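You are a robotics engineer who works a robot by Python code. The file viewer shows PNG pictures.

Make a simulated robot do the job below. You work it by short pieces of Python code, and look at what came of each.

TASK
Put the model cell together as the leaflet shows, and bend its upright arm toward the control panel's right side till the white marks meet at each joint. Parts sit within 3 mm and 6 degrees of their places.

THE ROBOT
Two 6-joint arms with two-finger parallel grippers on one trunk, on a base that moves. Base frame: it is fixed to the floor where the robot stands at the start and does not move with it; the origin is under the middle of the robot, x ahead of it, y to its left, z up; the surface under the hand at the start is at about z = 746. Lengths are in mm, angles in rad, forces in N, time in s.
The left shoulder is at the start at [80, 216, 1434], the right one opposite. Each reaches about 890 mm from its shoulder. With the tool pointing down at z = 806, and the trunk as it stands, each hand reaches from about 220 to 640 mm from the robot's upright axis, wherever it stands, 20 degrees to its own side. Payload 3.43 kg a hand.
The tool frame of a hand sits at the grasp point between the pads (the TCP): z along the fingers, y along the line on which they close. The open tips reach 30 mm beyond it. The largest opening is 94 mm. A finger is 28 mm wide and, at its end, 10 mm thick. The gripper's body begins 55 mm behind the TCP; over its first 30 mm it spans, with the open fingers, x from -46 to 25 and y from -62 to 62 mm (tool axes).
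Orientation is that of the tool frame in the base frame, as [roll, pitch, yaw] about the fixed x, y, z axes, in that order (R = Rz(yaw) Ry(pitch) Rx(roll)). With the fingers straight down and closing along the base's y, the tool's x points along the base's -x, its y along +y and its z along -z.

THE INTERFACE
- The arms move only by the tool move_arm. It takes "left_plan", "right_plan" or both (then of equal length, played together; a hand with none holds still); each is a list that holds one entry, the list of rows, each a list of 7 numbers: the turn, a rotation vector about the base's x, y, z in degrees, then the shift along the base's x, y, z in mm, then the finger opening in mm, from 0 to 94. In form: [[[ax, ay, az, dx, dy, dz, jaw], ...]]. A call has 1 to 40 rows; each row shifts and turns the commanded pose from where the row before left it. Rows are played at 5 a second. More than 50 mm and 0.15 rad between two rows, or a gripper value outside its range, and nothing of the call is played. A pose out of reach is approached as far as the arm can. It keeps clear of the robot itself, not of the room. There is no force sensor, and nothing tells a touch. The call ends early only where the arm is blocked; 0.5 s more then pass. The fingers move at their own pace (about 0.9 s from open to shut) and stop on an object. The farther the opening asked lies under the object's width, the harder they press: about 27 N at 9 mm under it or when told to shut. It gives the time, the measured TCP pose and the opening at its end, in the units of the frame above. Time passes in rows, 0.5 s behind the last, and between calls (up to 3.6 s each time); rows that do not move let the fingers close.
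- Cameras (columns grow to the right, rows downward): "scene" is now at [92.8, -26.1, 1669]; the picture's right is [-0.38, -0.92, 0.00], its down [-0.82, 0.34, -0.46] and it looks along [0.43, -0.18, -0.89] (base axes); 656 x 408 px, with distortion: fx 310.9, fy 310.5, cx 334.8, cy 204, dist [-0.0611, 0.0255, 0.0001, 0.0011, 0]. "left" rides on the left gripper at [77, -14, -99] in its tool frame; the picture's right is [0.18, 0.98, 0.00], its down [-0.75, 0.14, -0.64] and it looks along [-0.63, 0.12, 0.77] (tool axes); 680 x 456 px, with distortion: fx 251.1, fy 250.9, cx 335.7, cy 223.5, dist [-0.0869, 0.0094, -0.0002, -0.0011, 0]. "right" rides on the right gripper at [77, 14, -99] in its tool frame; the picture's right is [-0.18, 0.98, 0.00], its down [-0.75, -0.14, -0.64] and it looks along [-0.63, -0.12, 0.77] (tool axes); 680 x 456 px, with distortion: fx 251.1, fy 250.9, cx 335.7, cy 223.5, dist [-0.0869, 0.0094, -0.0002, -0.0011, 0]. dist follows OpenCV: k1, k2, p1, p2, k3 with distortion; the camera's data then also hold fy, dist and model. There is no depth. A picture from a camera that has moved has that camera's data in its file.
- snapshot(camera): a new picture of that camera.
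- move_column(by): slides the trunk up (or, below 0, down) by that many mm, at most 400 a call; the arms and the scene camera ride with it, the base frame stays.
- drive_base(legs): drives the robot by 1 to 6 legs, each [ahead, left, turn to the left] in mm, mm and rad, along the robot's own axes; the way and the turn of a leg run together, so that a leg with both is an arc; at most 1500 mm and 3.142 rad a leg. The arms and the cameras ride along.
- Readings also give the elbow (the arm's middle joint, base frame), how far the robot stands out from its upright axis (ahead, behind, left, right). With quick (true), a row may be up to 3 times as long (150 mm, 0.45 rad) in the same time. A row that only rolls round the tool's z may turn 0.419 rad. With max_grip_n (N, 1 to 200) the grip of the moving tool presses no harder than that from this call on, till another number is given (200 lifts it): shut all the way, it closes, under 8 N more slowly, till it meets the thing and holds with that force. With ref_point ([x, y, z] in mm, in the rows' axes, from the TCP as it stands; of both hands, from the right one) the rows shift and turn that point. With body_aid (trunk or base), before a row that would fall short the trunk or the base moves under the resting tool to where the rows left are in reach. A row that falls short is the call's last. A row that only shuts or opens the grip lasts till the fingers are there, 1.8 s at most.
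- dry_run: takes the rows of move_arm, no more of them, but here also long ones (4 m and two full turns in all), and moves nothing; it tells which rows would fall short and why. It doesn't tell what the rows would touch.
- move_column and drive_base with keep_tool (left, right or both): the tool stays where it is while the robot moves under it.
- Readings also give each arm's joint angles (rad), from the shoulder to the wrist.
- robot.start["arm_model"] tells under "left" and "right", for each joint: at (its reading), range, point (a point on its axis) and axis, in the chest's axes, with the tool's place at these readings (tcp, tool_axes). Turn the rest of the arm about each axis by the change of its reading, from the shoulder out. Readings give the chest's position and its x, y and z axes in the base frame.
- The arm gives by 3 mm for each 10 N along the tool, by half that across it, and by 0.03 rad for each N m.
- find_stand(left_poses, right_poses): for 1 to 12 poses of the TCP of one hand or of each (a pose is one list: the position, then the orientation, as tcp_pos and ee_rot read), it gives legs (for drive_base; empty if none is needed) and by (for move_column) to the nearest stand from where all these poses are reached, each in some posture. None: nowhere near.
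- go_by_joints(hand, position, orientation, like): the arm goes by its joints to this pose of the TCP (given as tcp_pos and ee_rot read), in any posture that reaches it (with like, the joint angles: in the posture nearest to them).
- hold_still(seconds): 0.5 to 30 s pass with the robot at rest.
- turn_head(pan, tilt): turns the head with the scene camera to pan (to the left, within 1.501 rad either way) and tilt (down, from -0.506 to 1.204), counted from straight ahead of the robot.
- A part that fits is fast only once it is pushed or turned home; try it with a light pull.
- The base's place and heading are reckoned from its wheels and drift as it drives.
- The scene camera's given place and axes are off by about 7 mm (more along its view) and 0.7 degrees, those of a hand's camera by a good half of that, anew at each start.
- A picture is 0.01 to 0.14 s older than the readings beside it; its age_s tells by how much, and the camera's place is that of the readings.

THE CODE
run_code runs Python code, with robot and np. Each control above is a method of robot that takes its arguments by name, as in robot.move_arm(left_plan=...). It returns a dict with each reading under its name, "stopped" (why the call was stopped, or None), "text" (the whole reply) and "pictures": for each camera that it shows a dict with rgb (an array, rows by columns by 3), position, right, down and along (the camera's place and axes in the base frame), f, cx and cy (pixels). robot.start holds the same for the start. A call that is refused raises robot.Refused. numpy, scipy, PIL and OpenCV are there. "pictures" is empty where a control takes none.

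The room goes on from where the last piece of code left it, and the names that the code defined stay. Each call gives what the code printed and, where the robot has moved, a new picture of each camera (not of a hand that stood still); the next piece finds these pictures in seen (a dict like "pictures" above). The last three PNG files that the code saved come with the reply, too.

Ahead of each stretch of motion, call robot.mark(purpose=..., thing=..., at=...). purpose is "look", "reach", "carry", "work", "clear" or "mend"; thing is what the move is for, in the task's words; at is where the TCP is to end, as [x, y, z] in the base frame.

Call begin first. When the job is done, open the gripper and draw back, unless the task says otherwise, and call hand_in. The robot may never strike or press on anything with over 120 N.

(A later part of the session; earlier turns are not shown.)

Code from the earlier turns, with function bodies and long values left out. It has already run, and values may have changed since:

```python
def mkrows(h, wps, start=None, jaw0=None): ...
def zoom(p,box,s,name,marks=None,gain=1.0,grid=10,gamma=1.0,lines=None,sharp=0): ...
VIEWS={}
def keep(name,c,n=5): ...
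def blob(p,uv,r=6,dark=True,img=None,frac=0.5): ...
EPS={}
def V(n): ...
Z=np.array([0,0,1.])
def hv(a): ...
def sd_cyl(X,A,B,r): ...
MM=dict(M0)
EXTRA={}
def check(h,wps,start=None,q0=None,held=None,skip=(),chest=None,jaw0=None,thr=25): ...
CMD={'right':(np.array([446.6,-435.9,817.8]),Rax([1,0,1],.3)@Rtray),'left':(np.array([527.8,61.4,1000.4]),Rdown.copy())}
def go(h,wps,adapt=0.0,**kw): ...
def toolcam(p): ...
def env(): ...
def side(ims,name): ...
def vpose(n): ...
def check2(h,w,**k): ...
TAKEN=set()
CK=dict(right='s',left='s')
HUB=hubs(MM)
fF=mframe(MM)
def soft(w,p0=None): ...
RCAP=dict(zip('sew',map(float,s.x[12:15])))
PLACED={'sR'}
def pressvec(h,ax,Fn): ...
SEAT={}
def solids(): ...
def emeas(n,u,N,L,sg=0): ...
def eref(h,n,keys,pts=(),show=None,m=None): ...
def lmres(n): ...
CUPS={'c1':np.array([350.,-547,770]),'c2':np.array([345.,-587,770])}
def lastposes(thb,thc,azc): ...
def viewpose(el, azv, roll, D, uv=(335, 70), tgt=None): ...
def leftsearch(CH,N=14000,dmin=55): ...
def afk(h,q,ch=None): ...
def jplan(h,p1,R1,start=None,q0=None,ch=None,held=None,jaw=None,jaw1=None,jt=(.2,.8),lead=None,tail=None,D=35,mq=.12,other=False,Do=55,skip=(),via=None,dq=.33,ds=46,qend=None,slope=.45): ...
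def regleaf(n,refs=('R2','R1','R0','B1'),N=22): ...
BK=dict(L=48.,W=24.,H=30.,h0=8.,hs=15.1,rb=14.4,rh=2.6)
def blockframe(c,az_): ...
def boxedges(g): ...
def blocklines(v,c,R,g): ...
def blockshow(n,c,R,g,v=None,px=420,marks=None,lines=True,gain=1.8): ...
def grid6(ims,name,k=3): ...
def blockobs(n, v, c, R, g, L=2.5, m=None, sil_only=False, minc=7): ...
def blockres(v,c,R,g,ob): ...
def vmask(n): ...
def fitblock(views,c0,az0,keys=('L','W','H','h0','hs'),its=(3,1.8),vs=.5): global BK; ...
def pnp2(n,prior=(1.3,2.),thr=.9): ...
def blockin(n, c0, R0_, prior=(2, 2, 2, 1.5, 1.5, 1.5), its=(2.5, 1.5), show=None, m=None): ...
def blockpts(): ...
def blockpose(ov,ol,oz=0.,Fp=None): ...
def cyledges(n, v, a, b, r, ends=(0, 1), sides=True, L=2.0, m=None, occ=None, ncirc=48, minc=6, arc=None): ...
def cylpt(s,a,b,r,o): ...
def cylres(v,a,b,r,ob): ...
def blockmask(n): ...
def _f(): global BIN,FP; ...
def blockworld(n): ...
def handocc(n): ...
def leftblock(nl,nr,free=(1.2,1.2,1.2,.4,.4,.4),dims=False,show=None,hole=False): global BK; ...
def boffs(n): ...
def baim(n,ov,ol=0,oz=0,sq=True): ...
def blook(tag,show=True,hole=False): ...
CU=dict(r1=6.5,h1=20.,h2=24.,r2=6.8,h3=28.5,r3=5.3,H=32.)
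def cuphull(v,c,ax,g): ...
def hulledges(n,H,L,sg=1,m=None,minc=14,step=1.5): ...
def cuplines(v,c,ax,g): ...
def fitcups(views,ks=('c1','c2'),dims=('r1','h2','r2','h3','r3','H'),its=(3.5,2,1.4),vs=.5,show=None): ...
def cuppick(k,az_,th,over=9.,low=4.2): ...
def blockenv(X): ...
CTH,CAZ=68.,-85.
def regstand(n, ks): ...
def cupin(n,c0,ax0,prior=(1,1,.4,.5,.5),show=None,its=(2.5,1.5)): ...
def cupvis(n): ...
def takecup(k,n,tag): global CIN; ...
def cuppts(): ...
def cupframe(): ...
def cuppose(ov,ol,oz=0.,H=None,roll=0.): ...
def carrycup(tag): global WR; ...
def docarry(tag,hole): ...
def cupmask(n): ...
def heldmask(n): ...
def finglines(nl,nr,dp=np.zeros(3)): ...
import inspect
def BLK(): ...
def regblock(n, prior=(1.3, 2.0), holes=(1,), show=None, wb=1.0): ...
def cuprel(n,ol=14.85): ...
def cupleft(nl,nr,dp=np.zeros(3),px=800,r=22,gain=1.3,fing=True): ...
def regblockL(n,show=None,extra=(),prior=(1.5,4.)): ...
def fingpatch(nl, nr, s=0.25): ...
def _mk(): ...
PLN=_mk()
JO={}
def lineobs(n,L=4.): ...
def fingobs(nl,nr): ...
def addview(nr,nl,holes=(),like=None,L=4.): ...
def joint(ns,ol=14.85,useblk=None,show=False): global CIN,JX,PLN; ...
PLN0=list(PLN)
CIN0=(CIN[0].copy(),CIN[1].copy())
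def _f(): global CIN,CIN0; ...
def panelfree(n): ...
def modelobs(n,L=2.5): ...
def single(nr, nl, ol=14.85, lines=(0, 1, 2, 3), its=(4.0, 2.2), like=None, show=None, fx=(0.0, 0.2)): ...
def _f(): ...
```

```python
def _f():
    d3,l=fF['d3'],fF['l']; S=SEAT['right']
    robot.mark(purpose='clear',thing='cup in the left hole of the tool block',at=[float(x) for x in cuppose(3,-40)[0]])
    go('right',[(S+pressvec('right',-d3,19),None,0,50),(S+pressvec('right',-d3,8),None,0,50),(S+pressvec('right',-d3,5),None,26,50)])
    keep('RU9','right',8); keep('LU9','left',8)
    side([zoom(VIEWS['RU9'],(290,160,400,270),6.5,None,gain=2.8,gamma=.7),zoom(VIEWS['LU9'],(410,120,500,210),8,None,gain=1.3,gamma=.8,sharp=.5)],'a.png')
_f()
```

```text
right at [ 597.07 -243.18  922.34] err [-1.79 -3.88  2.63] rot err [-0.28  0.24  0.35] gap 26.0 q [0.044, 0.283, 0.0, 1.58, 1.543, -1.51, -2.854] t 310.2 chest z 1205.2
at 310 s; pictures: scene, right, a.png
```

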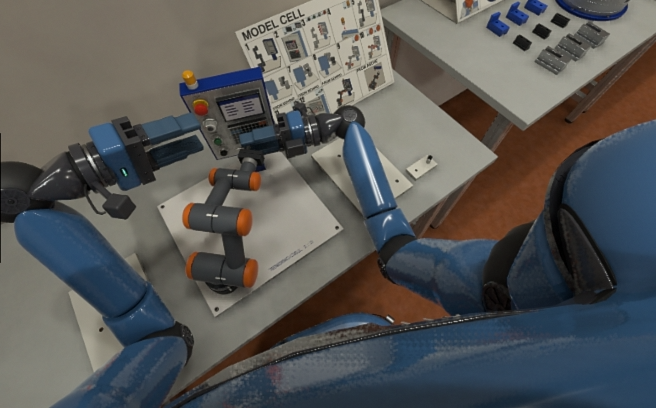

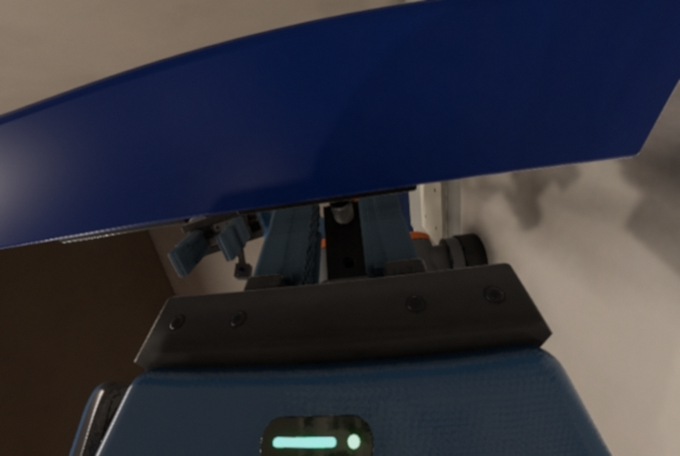

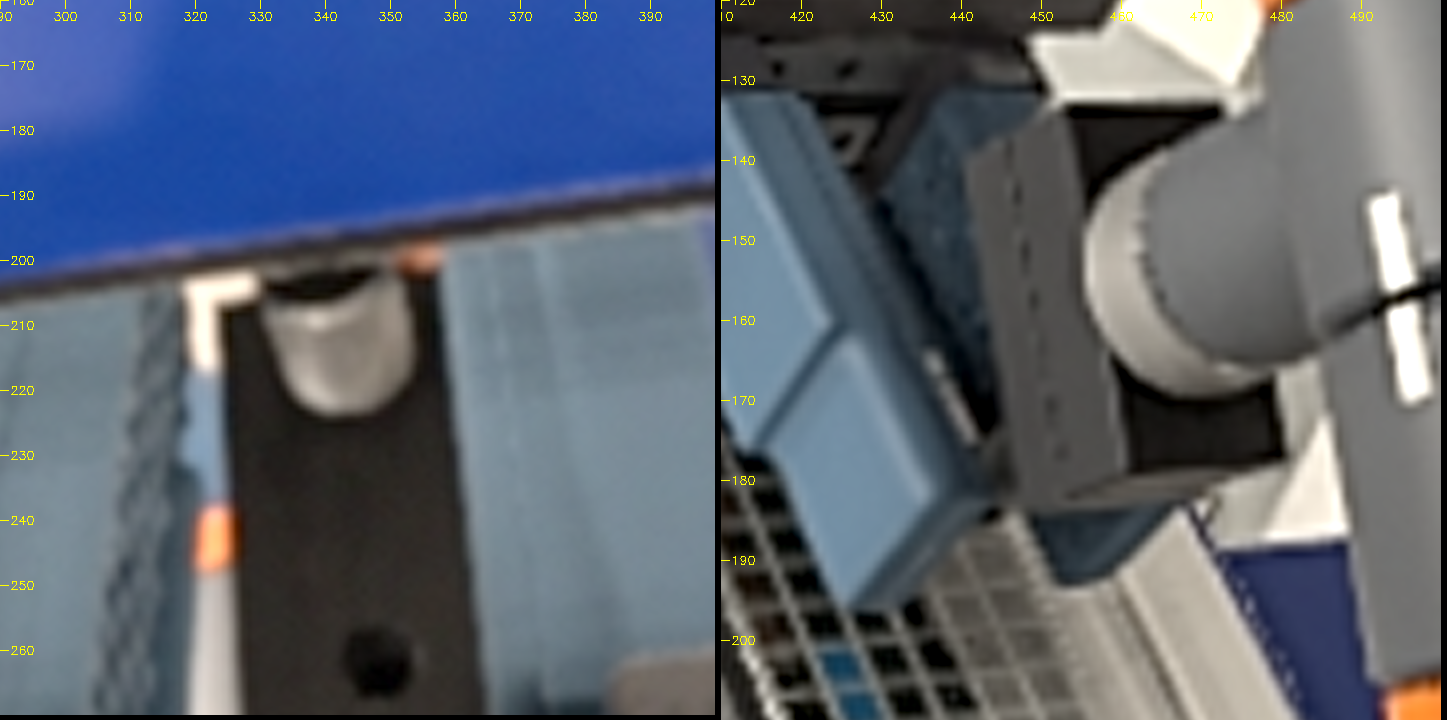

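```python
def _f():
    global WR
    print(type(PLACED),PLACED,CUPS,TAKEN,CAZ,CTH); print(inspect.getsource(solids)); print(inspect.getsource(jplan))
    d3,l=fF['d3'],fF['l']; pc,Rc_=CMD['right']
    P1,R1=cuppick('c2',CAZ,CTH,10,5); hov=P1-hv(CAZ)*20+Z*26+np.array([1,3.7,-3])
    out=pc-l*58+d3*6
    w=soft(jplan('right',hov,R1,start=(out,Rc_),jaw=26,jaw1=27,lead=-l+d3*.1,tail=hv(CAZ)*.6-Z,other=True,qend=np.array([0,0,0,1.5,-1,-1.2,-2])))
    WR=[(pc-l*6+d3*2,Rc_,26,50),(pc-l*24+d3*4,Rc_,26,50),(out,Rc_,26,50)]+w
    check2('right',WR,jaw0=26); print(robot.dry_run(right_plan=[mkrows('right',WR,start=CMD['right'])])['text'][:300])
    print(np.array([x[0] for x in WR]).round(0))
_f()
```

```text
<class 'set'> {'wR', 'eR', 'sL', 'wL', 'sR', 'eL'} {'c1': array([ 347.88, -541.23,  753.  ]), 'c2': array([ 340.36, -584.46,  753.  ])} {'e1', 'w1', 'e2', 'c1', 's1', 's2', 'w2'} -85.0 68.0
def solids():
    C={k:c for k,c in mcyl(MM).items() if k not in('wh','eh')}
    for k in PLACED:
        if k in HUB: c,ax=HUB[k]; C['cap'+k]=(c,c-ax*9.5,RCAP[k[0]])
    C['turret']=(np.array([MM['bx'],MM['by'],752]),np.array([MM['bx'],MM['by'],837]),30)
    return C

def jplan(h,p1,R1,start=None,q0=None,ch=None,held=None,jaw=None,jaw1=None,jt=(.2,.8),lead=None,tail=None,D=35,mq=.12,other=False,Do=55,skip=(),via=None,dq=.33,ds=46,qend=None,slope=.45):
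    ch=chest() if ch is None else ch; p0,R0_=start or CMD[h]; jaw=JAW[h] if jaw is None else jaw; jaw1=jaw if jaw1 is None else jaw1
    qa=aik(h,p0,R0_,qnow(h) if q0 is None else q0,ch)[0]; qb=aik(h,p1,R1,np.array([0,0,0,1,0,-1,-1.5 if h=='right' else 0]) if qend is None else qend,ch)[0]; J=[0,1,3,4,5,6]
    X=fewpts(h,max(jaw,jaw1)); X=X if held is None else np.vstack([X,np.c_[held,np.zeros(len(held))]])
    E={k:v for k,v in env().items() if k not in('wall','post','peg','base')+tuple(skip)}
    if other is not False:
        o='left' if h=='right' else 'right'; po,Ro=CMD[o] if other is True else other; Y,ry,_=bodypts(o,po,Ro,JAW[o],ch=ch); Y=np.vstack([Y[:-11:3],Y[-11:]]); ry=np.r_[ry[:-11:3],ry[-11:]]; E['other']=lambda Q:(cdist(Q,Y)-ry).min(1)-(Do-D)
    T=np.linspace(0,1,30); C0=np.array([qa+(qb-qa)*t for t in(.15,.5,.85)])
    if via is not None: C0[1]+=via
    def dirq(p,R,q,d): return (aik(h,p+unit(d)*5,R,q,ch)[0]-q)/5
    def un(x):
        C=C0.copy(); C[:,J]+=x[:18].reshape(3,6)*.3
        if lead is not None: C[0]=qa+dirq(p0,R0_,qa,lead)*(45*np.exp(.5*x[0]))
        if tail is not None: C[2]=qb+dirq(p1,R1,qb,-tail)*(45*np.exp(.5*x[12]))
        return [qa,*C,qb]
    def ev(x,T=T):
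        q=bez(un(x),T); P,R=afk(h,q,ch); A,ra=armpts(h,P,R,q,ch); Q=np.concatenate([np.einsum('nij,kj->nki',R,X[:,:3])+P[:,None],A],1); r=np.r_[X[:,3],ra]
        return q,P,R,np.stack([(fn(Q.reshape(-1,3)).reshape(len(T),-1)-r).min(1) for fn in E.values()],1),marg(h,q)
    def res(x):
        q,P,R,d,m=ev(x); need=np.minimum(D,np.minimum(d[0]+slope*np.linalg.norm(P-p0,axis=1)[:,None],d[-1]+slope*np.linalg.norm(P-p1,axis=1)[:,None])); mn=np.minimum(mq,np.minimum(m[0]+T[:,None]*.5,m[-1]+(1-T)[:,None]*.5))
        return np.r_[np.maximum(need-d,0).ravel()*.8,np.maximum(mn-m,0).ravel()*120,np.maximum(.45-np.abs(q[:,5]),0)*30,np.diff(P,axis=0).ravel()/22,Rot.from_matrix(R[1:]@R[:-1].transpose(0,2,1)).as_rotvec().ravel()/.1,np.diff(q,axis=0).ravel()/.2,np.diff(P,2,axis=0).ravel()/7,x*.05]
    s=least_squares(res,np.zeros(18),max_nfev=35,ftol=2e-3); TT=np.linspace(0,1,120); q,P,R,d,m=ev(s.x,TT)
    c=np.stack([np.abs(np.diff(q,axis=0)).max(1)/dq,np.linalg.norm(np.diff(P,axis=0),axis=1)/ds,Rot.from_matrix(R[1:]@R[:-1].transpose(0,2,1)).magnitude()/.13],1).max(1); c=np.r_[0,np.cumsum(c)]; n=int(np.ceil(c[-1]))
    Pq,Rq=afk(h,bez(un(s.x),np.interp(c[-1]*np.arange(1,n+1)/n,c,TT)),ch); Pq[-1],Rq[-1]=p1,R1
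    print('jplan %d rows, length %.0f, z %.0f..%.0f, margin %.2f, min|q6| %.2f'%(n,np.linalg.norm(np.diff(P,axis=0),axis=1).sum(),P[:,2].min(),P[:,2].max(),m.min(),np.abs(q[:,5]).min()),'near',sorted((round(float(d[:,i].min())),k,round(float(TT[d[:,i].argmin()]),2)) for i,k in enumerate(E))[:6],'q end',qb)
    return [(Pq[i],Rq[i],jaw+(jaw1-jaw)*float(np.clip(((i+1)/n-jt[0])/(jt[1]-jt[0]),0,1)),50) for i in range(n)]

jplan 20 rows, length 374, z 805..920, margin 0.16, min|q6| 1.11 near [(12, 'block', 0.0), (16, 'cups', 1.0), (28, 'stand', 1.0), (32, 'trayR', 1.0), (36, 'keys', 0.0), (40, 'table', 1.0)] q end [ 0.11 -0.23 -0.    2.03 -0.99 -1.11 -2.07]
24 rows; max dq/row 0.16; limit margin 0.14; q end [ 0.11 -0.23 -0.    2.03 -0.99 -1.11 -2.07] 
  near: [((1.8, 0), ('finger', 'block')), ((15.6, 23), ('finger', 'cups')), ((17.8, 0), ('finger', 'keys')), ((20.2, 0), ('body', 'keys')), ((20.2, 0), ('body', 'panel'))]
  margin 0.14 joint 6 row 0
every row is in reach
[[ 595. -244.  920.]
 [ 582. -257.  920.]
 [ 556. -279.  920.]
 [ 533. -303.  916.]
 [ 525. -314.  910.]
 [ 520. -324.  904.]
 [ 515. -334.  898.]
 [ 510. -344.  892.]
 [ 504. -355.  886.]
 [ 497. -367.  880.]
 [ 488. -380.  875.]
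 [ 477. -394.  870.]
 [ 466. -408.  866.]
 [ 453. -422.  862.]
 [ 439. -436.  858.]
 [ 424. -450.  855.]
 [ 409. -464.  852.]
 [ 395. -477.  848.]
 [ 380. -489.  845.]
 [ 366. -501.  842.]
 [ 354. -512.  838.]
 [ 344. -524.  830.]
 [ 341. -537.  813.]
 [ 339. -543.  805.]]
at 310 s; pictures: scene
```

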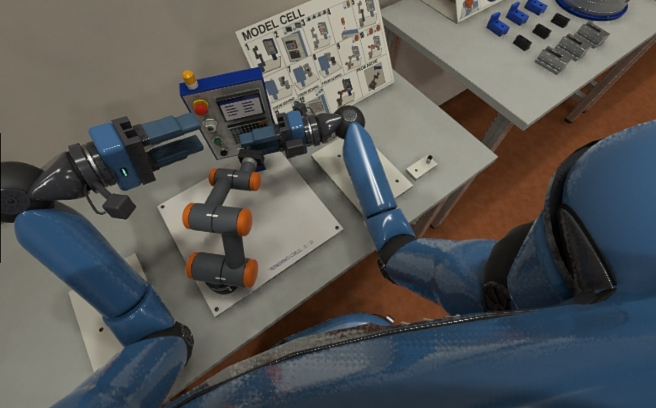

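```python
def _f():
    PLACED.add('cupL'); CK['right']=None
    P1,R1=cuppick('c2',CAZ,CTH,10,5)
    robot.mark(purpose='reach',thing='second cup',at=[float(x) for x in P1])
    go('right',WR); keep('RV1','right',8); keep('LV1','left',10)
    side([zoom(VIEWS['RV1'],(0,0,680,456),1.3,None,gain=1.3,grid=0),zoom(VIEWS['LV1'],(410,120,500,210),6.5,None,gain=1.3,gamma=.8,sharp=.5)],'a.png')
_f()
```

```text
right at [ 338.36 -546.76  808.4 ] err [-1.   -3.78  3.18] rot err [ 0.32  0.   -0.09] gap 26.0 q [0.127, -0.223, 0.0, 2.04, -0.976, -1.112, -2.091] t 315.4 chest z 1205.2
at 315 s; pictures: scene, right, a.png
```

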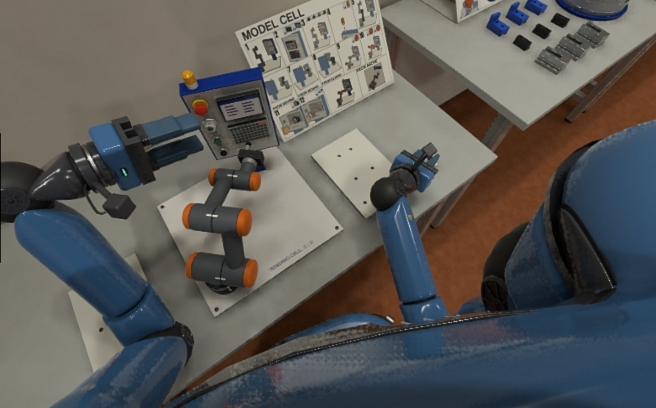

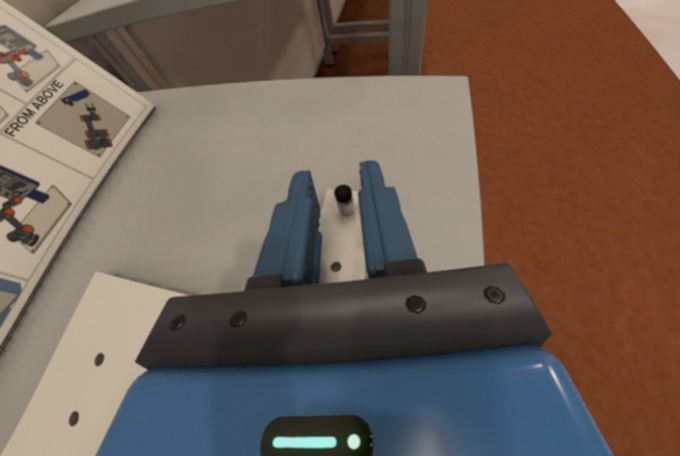

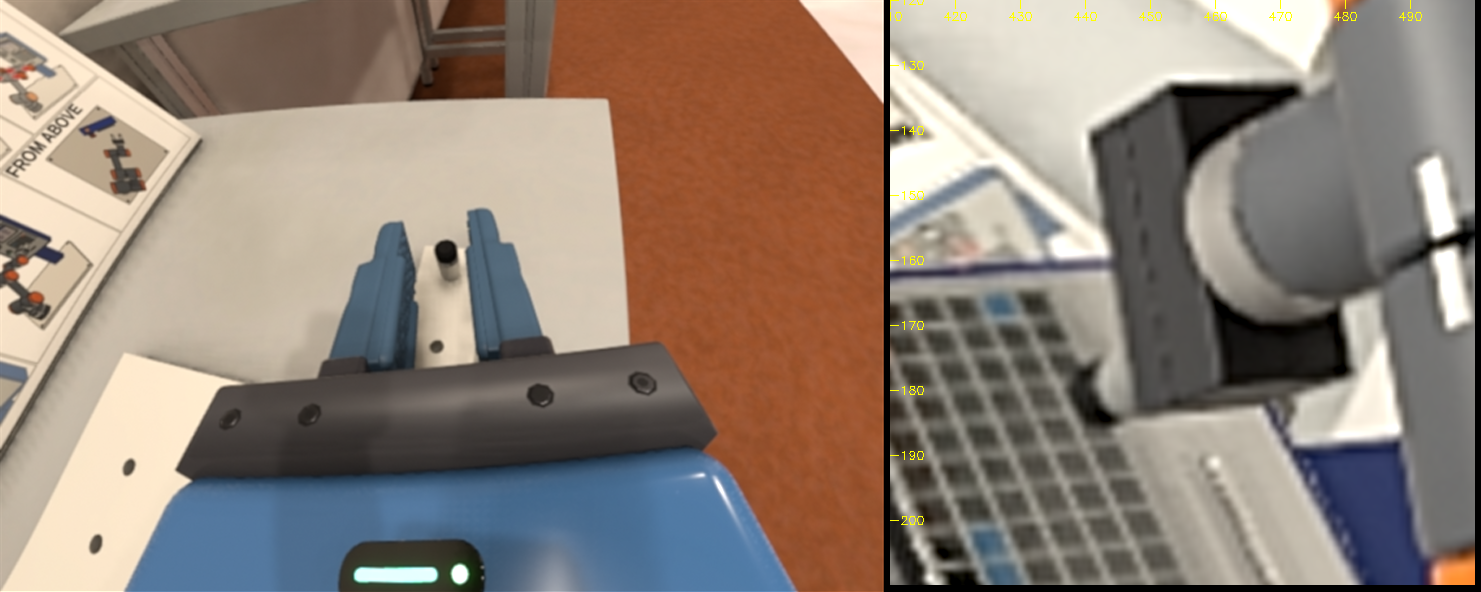

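```python
CIN1=(CIN[0].copy(),CIN[1].copy())
takecup('c2','RV1','RV2')
print(CIN,TAKEN)
```

```text
no lf610_430 0.6617644
moved ts1 RV1 [ 76.14 416.64] [ 73.51 418.25]
moved ts2 RV1 [101.09 358.28] [ 98.91 359.1 ]
pnp rms px 1.74 eps [-0.01  0.32  1.52  0.13  1.51  0.36]
drop {'lf790_322': np.float64(9.2)}
pnp rms px 0.12 eps [-0.04  0.24  1.53 -0.15  1.57  0.29]
RV1 13 landmarks
{'c2': 35} eps [-0.1   0.05  1.47 -0.31  1.79 -0.12] median 0.12
cmd-true [ 0.3   4.48 -2.93] [-0.37 -0.06  0.15]
right at [ 338.84 -566.29  782.24] err [-1.56 -4.17  2.56] rot err [ 0.76  0.13 -0.17] gap 26.0 q [0.185, -0.199, 0.0, 1.939, -0.981, -1.023, -2.054] t 316.5 chest z 1205.2
no lf790_394 0.7122894
moved ts2 RV2a [ 51.75 389.96] [ 53.39 389.64]
pnp rms px 0.06 eps [-0.32 -0.13 -0.62 -0.66  0.23  0.74]
RV2a 4 landmarks
{'c2': 46} eps [-0.45  0.36 -0.39 -0.11 -0.13  1.91] median 0.08
true-target [-0.33  0.56  0.71] [ 0.45  0.02 -0.08] shoulder in tool [-20.63   1.01  28.43] [ 0.92 -0.   -0.38]
RV2a 69 12 edges; shift [-0.07 -0.01 -0.06 -0.01  0.  ] shoulder at [-20.66   1.    28.52] [ 0.92 -0.   -0.38]
gap 11.0 t 317.5 None
RV2b 45 8 edges; shift [-1.53 -0.07 -0.02 -0.07  0.14] shoulder at [-20.1    0.89  29.92] [ 0.92  0.   -0.38]
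no lf790_394 0.71146876
moved ts2 RV2b [ 50.12 387.97] [ 53.23 387.93]
pnp rms px 0.06 eps [-0.53 -0.56 -1.22 -0.41 -0.03  1.12]
RV2b 4 landmarks
{} eps [-0.52 -0.56 -1.22 -0.38 -0.03  1.08] median 0.14
by the map [-20.42   1.07  29.43] [ 0.92  0.   -0.38]
(array([-20.1 ,   0.89,  29.92]), array([ 0.92,  0.  , -0.38])) {'e1', 'w1', 'e2', 'c1', 's1', 'c2', 's2', 'w2'}
at 318 s; pictures: scene, right, a.png
```

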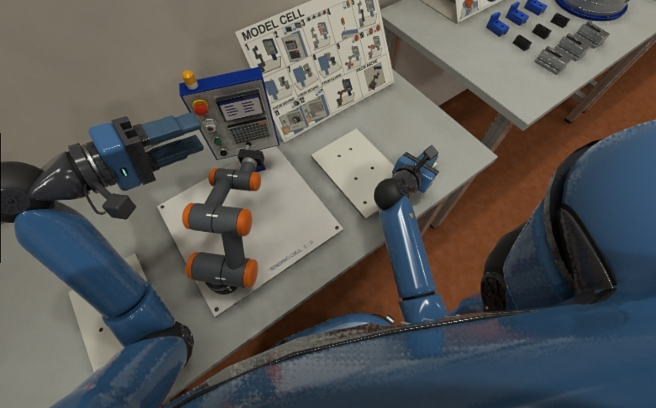

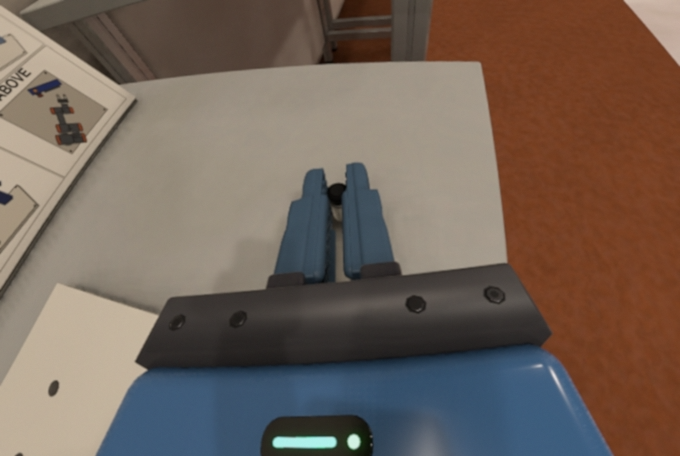

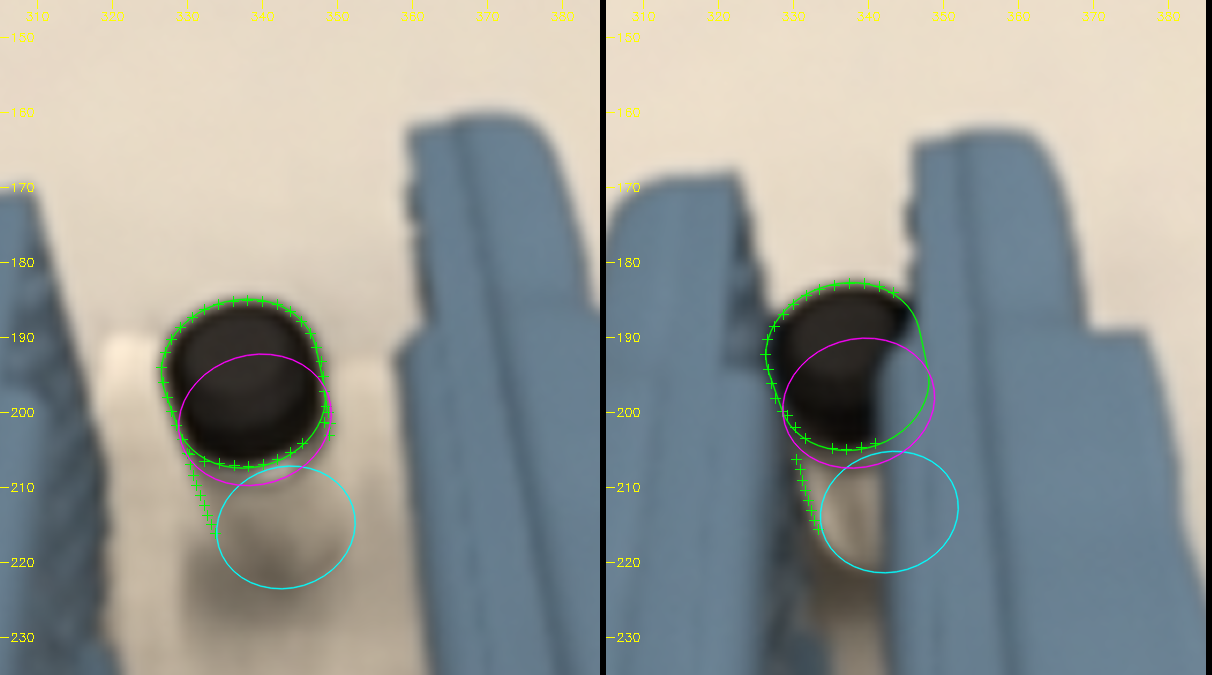

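```python
def _f():
    global WR
    CK['right']='cup'
    pc,R0_=CMD['right']; up=pc+Z*13; p1,R1=cuppose(10.8,-53,-.3); off=np.array([1.4,4.9,-4.6])
    w=soft(jplan('right',p1+off,R1,start=(up,R0_),held=cuppts(),jaw=11,lead=Z-hv(CAZ)*.5,tail=fF['l'],D=32,other=True,qend=np.array([0,0,0,1.5,1.5,-1.5,-2.8])))
    WR=[(pc+Z*4,R0_,0,50),(pc+Z*8.5,R0_,0,50),(up,R0_,0,50)]+[(x[0],x[1],0,50) for x in w]; check2('right',[(x[0],x[1],11,50) for x in WR],held=cuppts(),jaw0=11)
    t=robot.dry_run(right_plan=[mkrows('right',WR,start=CMD['right'])])['text']; print(t[:300])
    for ov,ol in((9,-14.85),(0,-14.85)):
        P,R=cuppose(ov,ol); check('right',[(P,R,11,50)],start=(p1,R1),q0=[0.13,0.27,0,1.6,1.567,-1.59,-2.85],held=None,jaw0=11,thr=30)
_f()
```

```text
Traceback (most recent call last):
  File "code260", line 27, in jplan
    s=least_squares(res,np.zeros(18),max_nfev=35,ftol=2e-3); TT=np.linspace(0,1,120); q,P,R,d,m=ev(s.x,TT)
  File "code260", line 25, in res
    q,P,R,d,m=ev(x); need=np.minimum(D,np.minimum(d[0]+slope*np.linalg.norm(P-p0,axis=1)[:,None],d[-1]+slope*np.linalg.norm(P-p1,axis=1)[:,None])); mn=np.minimum(mq,np.minimum(m[0]+T[:,None]*.5,m[-1]+(1-T)[:,None]*.5))
              ~~^^^
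  File "code260", line 23, in ev
    return q,P,R,np.stack([(fn(Q.reshape(-1,3)).reshape(len(T),-1)-r).min(1) for fn in E.values()],1),marg(h,q)
                            ~~^^^^^^^^^^^^^^^^^
  File "code180", line 3, in <lambda>
    EXTRA['capsR']=lambda X:np.min([sd_cyl(X,HUB[k][0],HUB[k][0]-HUB[k][1]*14,RCAP[k[0]]) for k in PLACED],0)
                                             ~~~^^^
KeyError: 'cupL'
at 318 s; pictures: none, as the robot has not moved
```

```python
EXTRA['capsR']=lambda X:np.min([sd_cyl(X,HUB[k][0],HUB[k][0]-HUB[k][1]*14,RCAP[k[0]]) for k in PLACED if k in HUB],0)
def _f():
    global WR
    for k,fn in env().items():
        try: fn(np.array([[500.,-300,900]]))
        except Exception as e: print('env',k,repr(e))
    CK['right']='cup'
    pc,R0_=CMD['right']; up=pc+Z*13; p1,R1=cuppose(10.8,-53,-.3); off=np.array([1.4,4.9,-4.6])
    w=soft(jplan('right',p1+off,R1,start=(up,R0_),held=cuppts(),jaw=11,lead=Z-hv(CAZ)*.5,tail=fF['l'],D=32,other=True,qend=np.array([0,0,0,1.5,1.5,-1.5,-2.8])))
    WR=[(pc+Z*4,R0_,0,50),(pc+Z*8.5,R0_,0,50),(up,R0_,0,50)]+[(x[0],x[1],0,50) for x in w]; check2('right',[(x[0],x[1],11,50) for x in WR],held=cuppts(),jaw0=11)
    t=robot.dry_run(right_plan=[mkrows('right',WR,start=CMD['right'])])['text']; print(t[:300])
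    for ov,ol in((9,-14.85),(0,-14.85)):
        P,R=cuppose(ov,ol); check('right',[(P,R,11,50)],start=(p1,R1),q0=[0.13,0.27,0,1.6,1.567,-1.59,-2.85],held=None,jaw0=11,thr=30)
_f()
```

```text
jplan 20 rows, length 379, z 793..918, margin 0.15, min|q6| 1.04 near [(3, 'stand', 0.0), (15, 'table', 0.0), (19, 'trayR', 0.0), (21, 'block', 1.0), (36, 'keys', 1.0), (46, 'panel', 1.0)] q end [ 0.2   0.23 -0.    1.63  1.59 -1.65 -2.85]
24 rows; max dq/row 0.16; limit margin 0.15; q end [ 0.2   0.23 -0.    1.63  1.59 -1.65 -2.85] 
  near: [((-6.0, 0), ('held', 'stand')), ((3.8, 0), ('held', 'table')), ((4.6, 0), ('finger', 'stand')), ((6.2, 0), ('body', 'trayR')), ((16.4, 0), ('finger', 'table')), ((18.0, 0), ('body', 'table')), ((20.9, 23), ('held', 'block'))]
  margin 0.15 joint 6 row 23
every row is in reach
1 rows; max dq/row 0.08; limit margin 0.15; q end [ 0.12  0.27 -0.    1.6   1.57 -1.58 -2.85] 
  near: [((14.5, 0), ('finger', 'block')), ((20.0, 0), ('finger', 'keys'))]
1 rows; max dq/row 0.09; limit margin 0.16; q end [ 0.12  0.25 -0.    1.63  1.57 -1.57 -2.84] 
  near: [((5.5, 0), ('finger', 'block')), ((28.2, 0), ('finger', 'keys')), ((29.7, 0), ('finger', 'fpeg'))]
at 318 s; pictures: scene
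```

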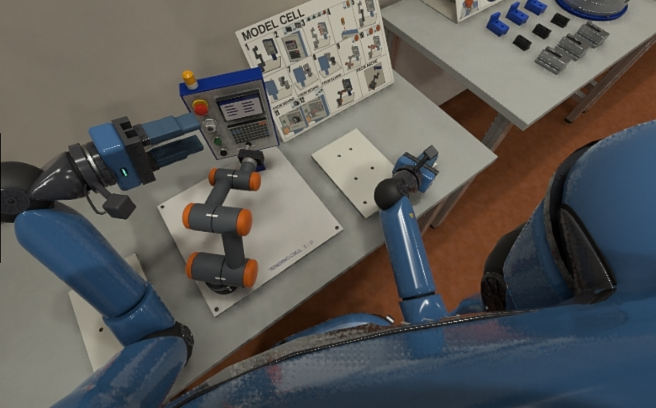

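```python
def _f():
    robot.mark(purpose='carry',thing='cup for the right hole of the tool block',at=[float(x) for x in cuppose(0,-14.85)[0]])
    go('right',WR[:3]); keep('RV3l','right',5); sh=[]
    c,a=cupin('RV3l',*CIN,prior=(1,1,.3,.3,.3),show=sh); sh.append(zoom(VIEWS['RV3l'],(260,130,420,290),4.2,None,gain=1.3)); side(sh,'a.png')
_f()
```

```text
right at [ 338.53 -564.7   794.36] err [-1.88 -2.57  1.68] rot err [ 0.75  0.19 -0.13] gap 11.0 q [0.183, -0.199, 0.0, 1.979, -0.96, -1.047, -2.091] t 318.5 chest z 1205.2
RV3l 43 7 edges; shift [ 0.02 -0.09 -0.05 -0.05  0.1 ] shoulder at [-20.17   0.77  29.91] [ 0.93  0.   -0.38]
at 318 s; pictures: scene, right, a.png
```

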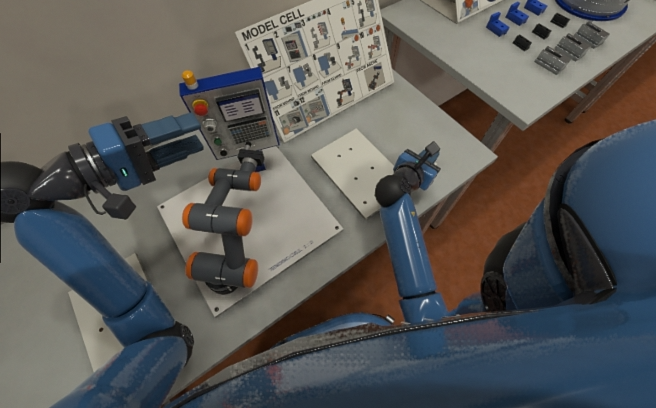

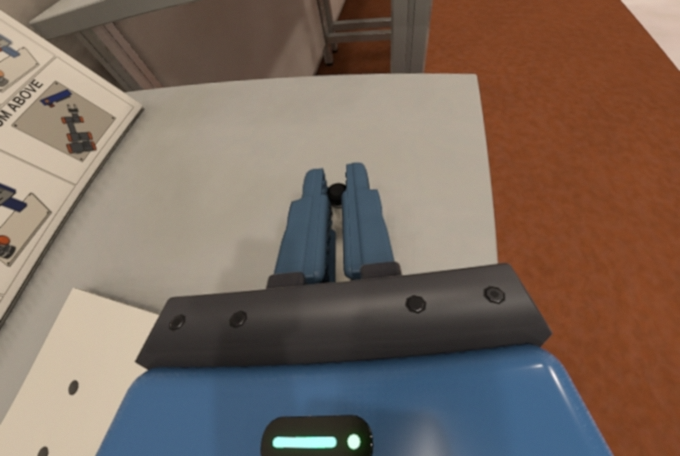

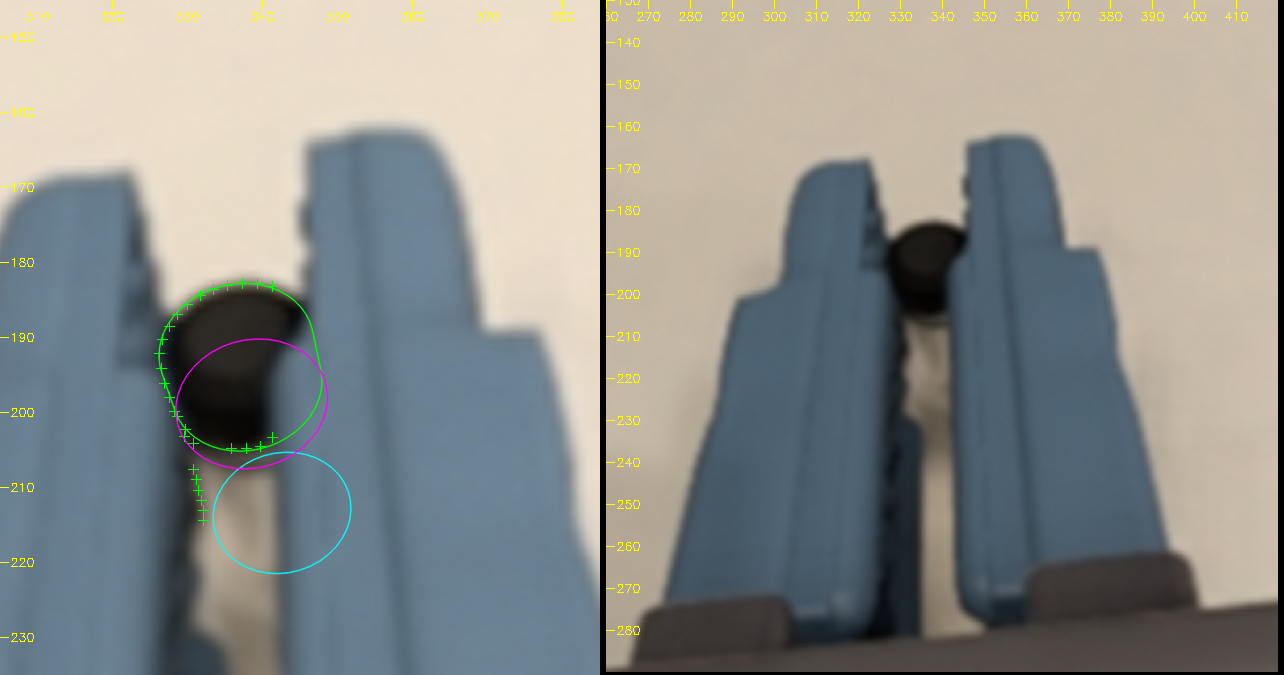

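```python
def _f():
    go('right',WR[3:]); keep('RV3','right',10); keep('LV3','left',10); keep('SV3','scene',5)
    side([zoom(VIEWS['RV3'],(300,110,390,240),6.5,None,gain=2.6,gamma=.8),zoom(VIEWS['LV3'],(400,70,490,200),6.5,None,gain=1.3,gamma=.8,sharp=.6)],'a.png')
_f()
```

```text
right at [ 546.37 -295.55  921.88] err [-2.3  -3.71  3.72] rot err [-0.31  0.15  0.42] gap 11.0 q [0.204, 0.241, 0.0, 1.637, 1.59, -1.663, -2.841] t 323.1 chest z 1205.2
at 323 s; pictures: scene, right, a.png
```

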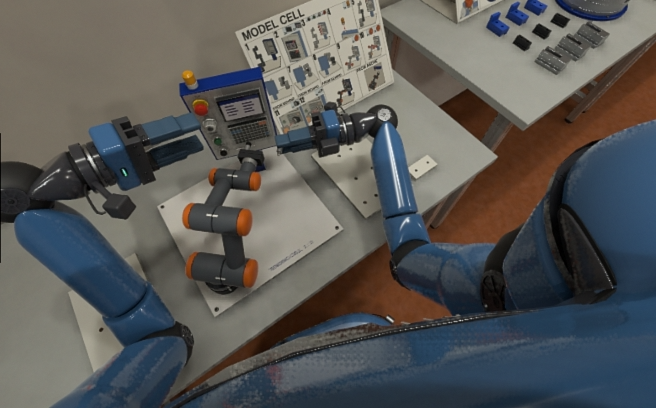

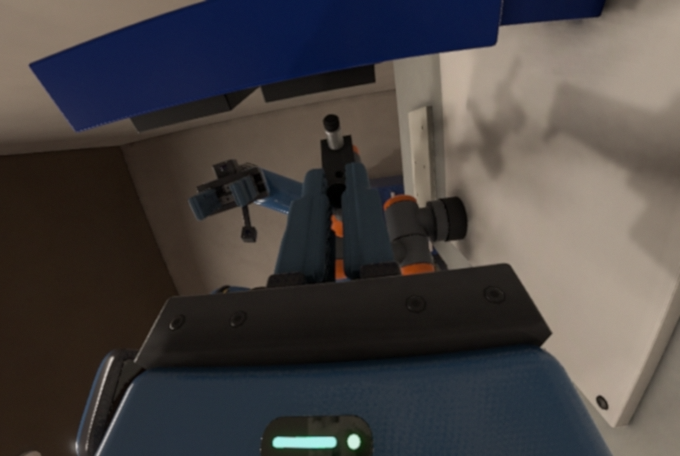

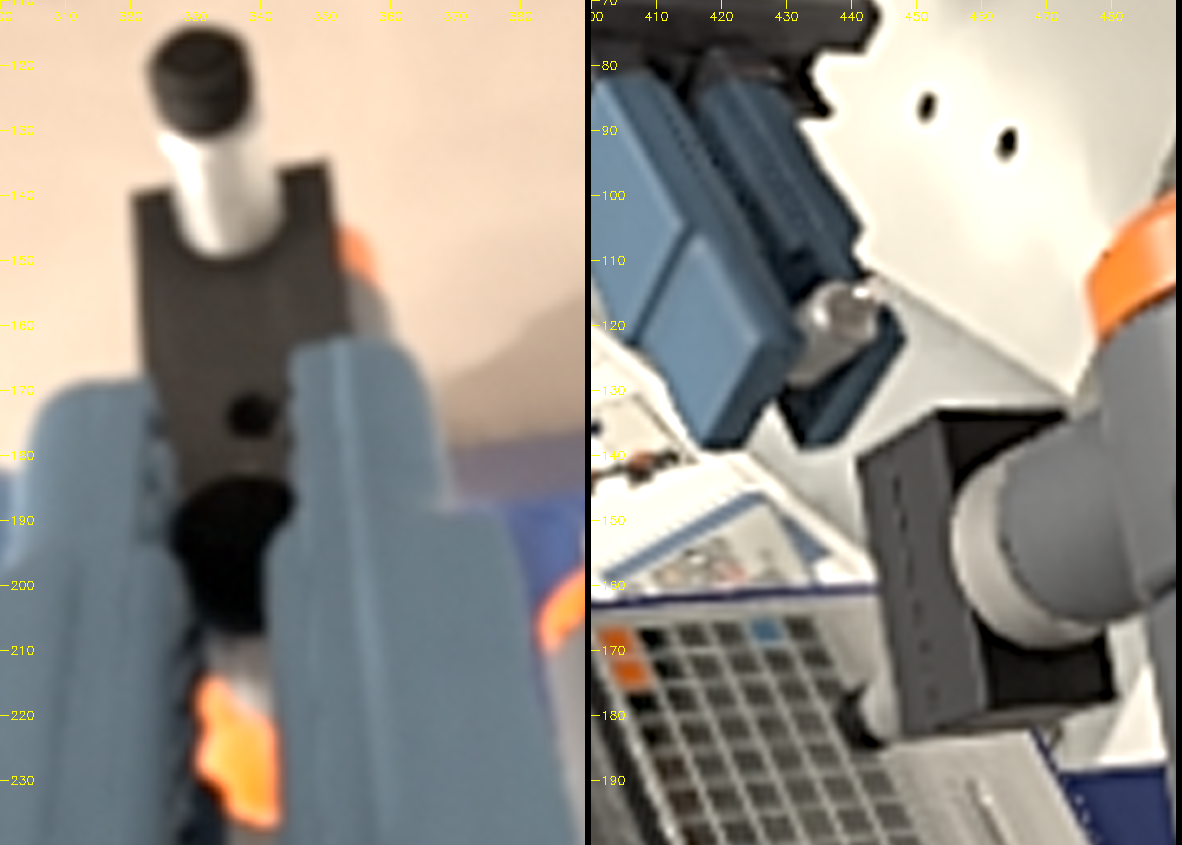

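```python
_src=inspect.getsource(joint).replace('def joint(','def joint2(').replace('fx/1.,','(fx-np.array([0,.2]))/.25,').replace('(Lx/np.array([1.,1.2]))','(Lx/np.array([.4,.4]))')
exec(_src,globals())
def _f():
    global CIN0,PLN0,CIN
    CIN0=(np.array([-20.15,.75,29.85]),CIN[1].copy()); CIN=CIN0; PLN0=list(PLN)
    EPS['RV3']=EPS['RU3']*.5; print('by readings',cuprel('RV3',-14.85))
    for L in(6,2.5):
        addview('RV3','LV3',(),L=L); c,R=BLK(); v=V('RV3'); m0=heldmask('RV3'); m=lambda u:m0(u) and not(323<u[0]<346 and u[1]<152)
        oe,_=blockobs('RV3',v,c,R,BK,L=L*.8,m=m); JO['RV3']['blk']=(oe,[(-1,blob(VIEWS['RV3'],(338.7,173.8),5.5))]); joint2(['RV3'],-14.85)
    print(JO['RV3']['blk'][1]); side(cupleft('LV3','RV3'),'a.png'); side([blockshow('RV3',c,R,BK,px=700,gain=2.4,marks=[o[2] for o in oe]),zoom(VIEWS['RV3'],(305,145,385,235),7.5,None,gain=2.5,gamma=.7,lines=cuplines(toolcam(VIEWS['RV3']),*CIN,CU))],'b.png')
_f()
```

```text
by readings (array([  8.59, -38.66,  -0.78]), array([0.48, 0.23]))
LV3 285 edges, median |r| 0.06 px; 0 points [] eps [-1.23  1.02 -0.14  1.41  1.12  2.29]
  RV3 {'blk': (24, 1.62), 'lines': (71, 0.56), 'fing': (16, 0.17), 'prior': [0.3, 0.1, -0.5, -0.2, -0.5, 0.6]}
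 finger [0.03 0.11] cup (along, across, y) [0. 0. 0.]
  RV3 cup - hole (v,l,z), tilt [  9.54 -38.67  -1.  ] [0.48 0.13]
LV3 285 edges, median |r| 0.06 px; 0 points [] eps [-1.23  1.02 -0.14  1.41  1.12  2.29]
  RV3 {'blk': (26, 0.23), 'lines': (71, 0.45), 'fing': (16, 0.15), 'prior': [0.3, 0.1, -0.5, -0.2, -0.6, 0.7]}
 finger [0.02 0.12] cup (along, across, y) [0. 0. 0.]
  RV3 cup - hole (v,l,z), tilt [  9.58 -38.71  -1.  ] [0.48 0.12]
[(-1, array([338.65, 174.08]))]
at 323 s; pictures: a.png, b.png
```

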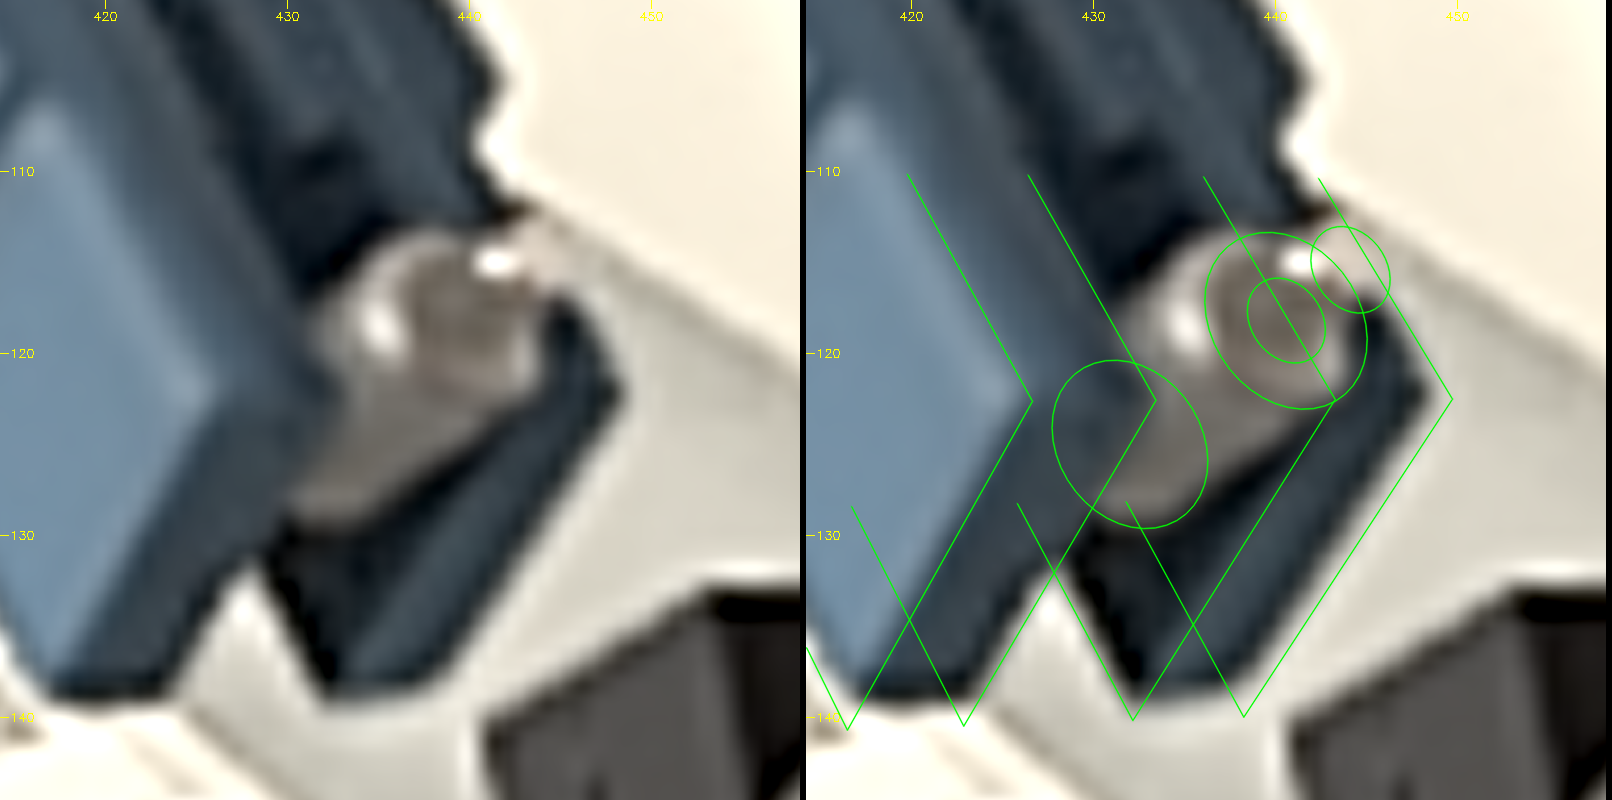

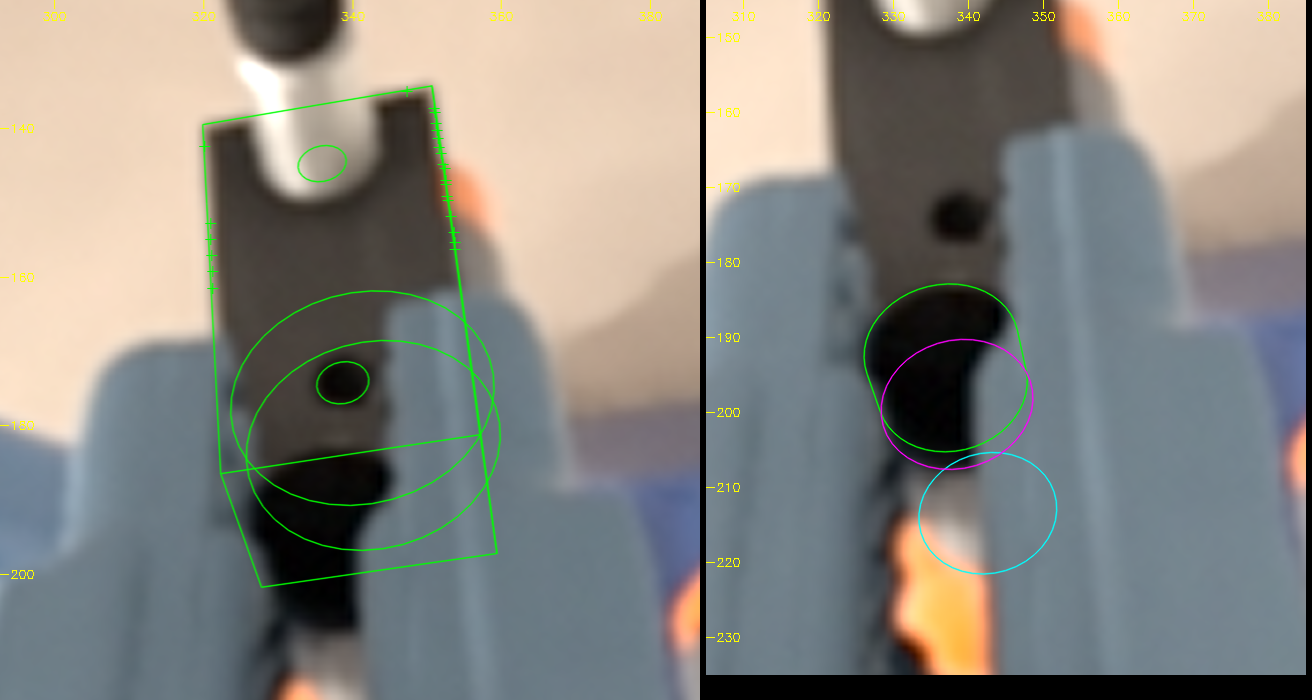

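```python
def _f():
    JO['RV3']['cup']=np.array([439.7,118.2]); joint2(['RV3'],-14.85)
    eref('right','RV3',['base','capsL','sA','sB'],m=panelfree('RV3'))
    d3,l=fF['d3'],fF['l']; pc,Rc_=CMD['right']; r,_=cuprel('RV3',-14.85)
    tg=pc-l*(r[1]-.7)-Z*(r[2]-.35)+d3*(9.3-r[0])
    go('right',[(pc+(tg-pc)*f,None,0,50) for f in(.27,.58,.82,.95,1)])
    keep('RV4','right',10); keep('LV4','left',10); sh=[]
    single('RV4','LV4',ol=-14.85,lines=range(9),its=(6,2.2),like='RV3',show=sh); o=lineobs('RV4',2.2)
    side([zoom(VIEWS['RV4'],(0,0,680,300),2.2,None,gain=2.,grid=0,marks=np.vstack([l[2] for l in o]))],'b.png'); side(cupleft('LV4','RV4'),'a.png')
_f()
```

```text
RV3 {'blk': (26, 0.22), 'lines': (71, 0.45), 'fing': (16, 0.12), 'cup': [1.5, 0.1], 'prior': [0.3, 0.1, -0.6, -0.3, -0.4, 0.8]}
 finger [0.01 0.14] cup (along, across, y) [ 0.46  0.1  -0.07]
  RV3 cup - hole (v,l,z), tilt [ 10.1  -38.86  -0.92] [0.49 0.12]
RV3 105 edge samples
right at [ 578.29 -271.24  921.77] err [-1.68 -3.59  2.35] rot err [-0.38  0.2   0.41] gap 11.0 q [0.119, 0.276, 0.0, 1.592, 1.562, -1.581, -2.854] t 324.4 chest z 1205.2
LV4 285 edges, median |r| 0.08 px; 0 points [] eps [-1.23  0.72 -0.17  1.42  0.82  2.21]
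  RV4 {'lines': (80, 0.37), 'model': (52, 0.79), 'fing': (16, 0.26), 'prior': [-0.9, 0.7, 0.1, 1.2, -0.2, 0.7]}
  RV4 cup - hole (v,l,z), tilt [9.06 0.39 0.35] [0.34 0.13]
at 324 s; pictures: scene, right, b.png, a.png
```

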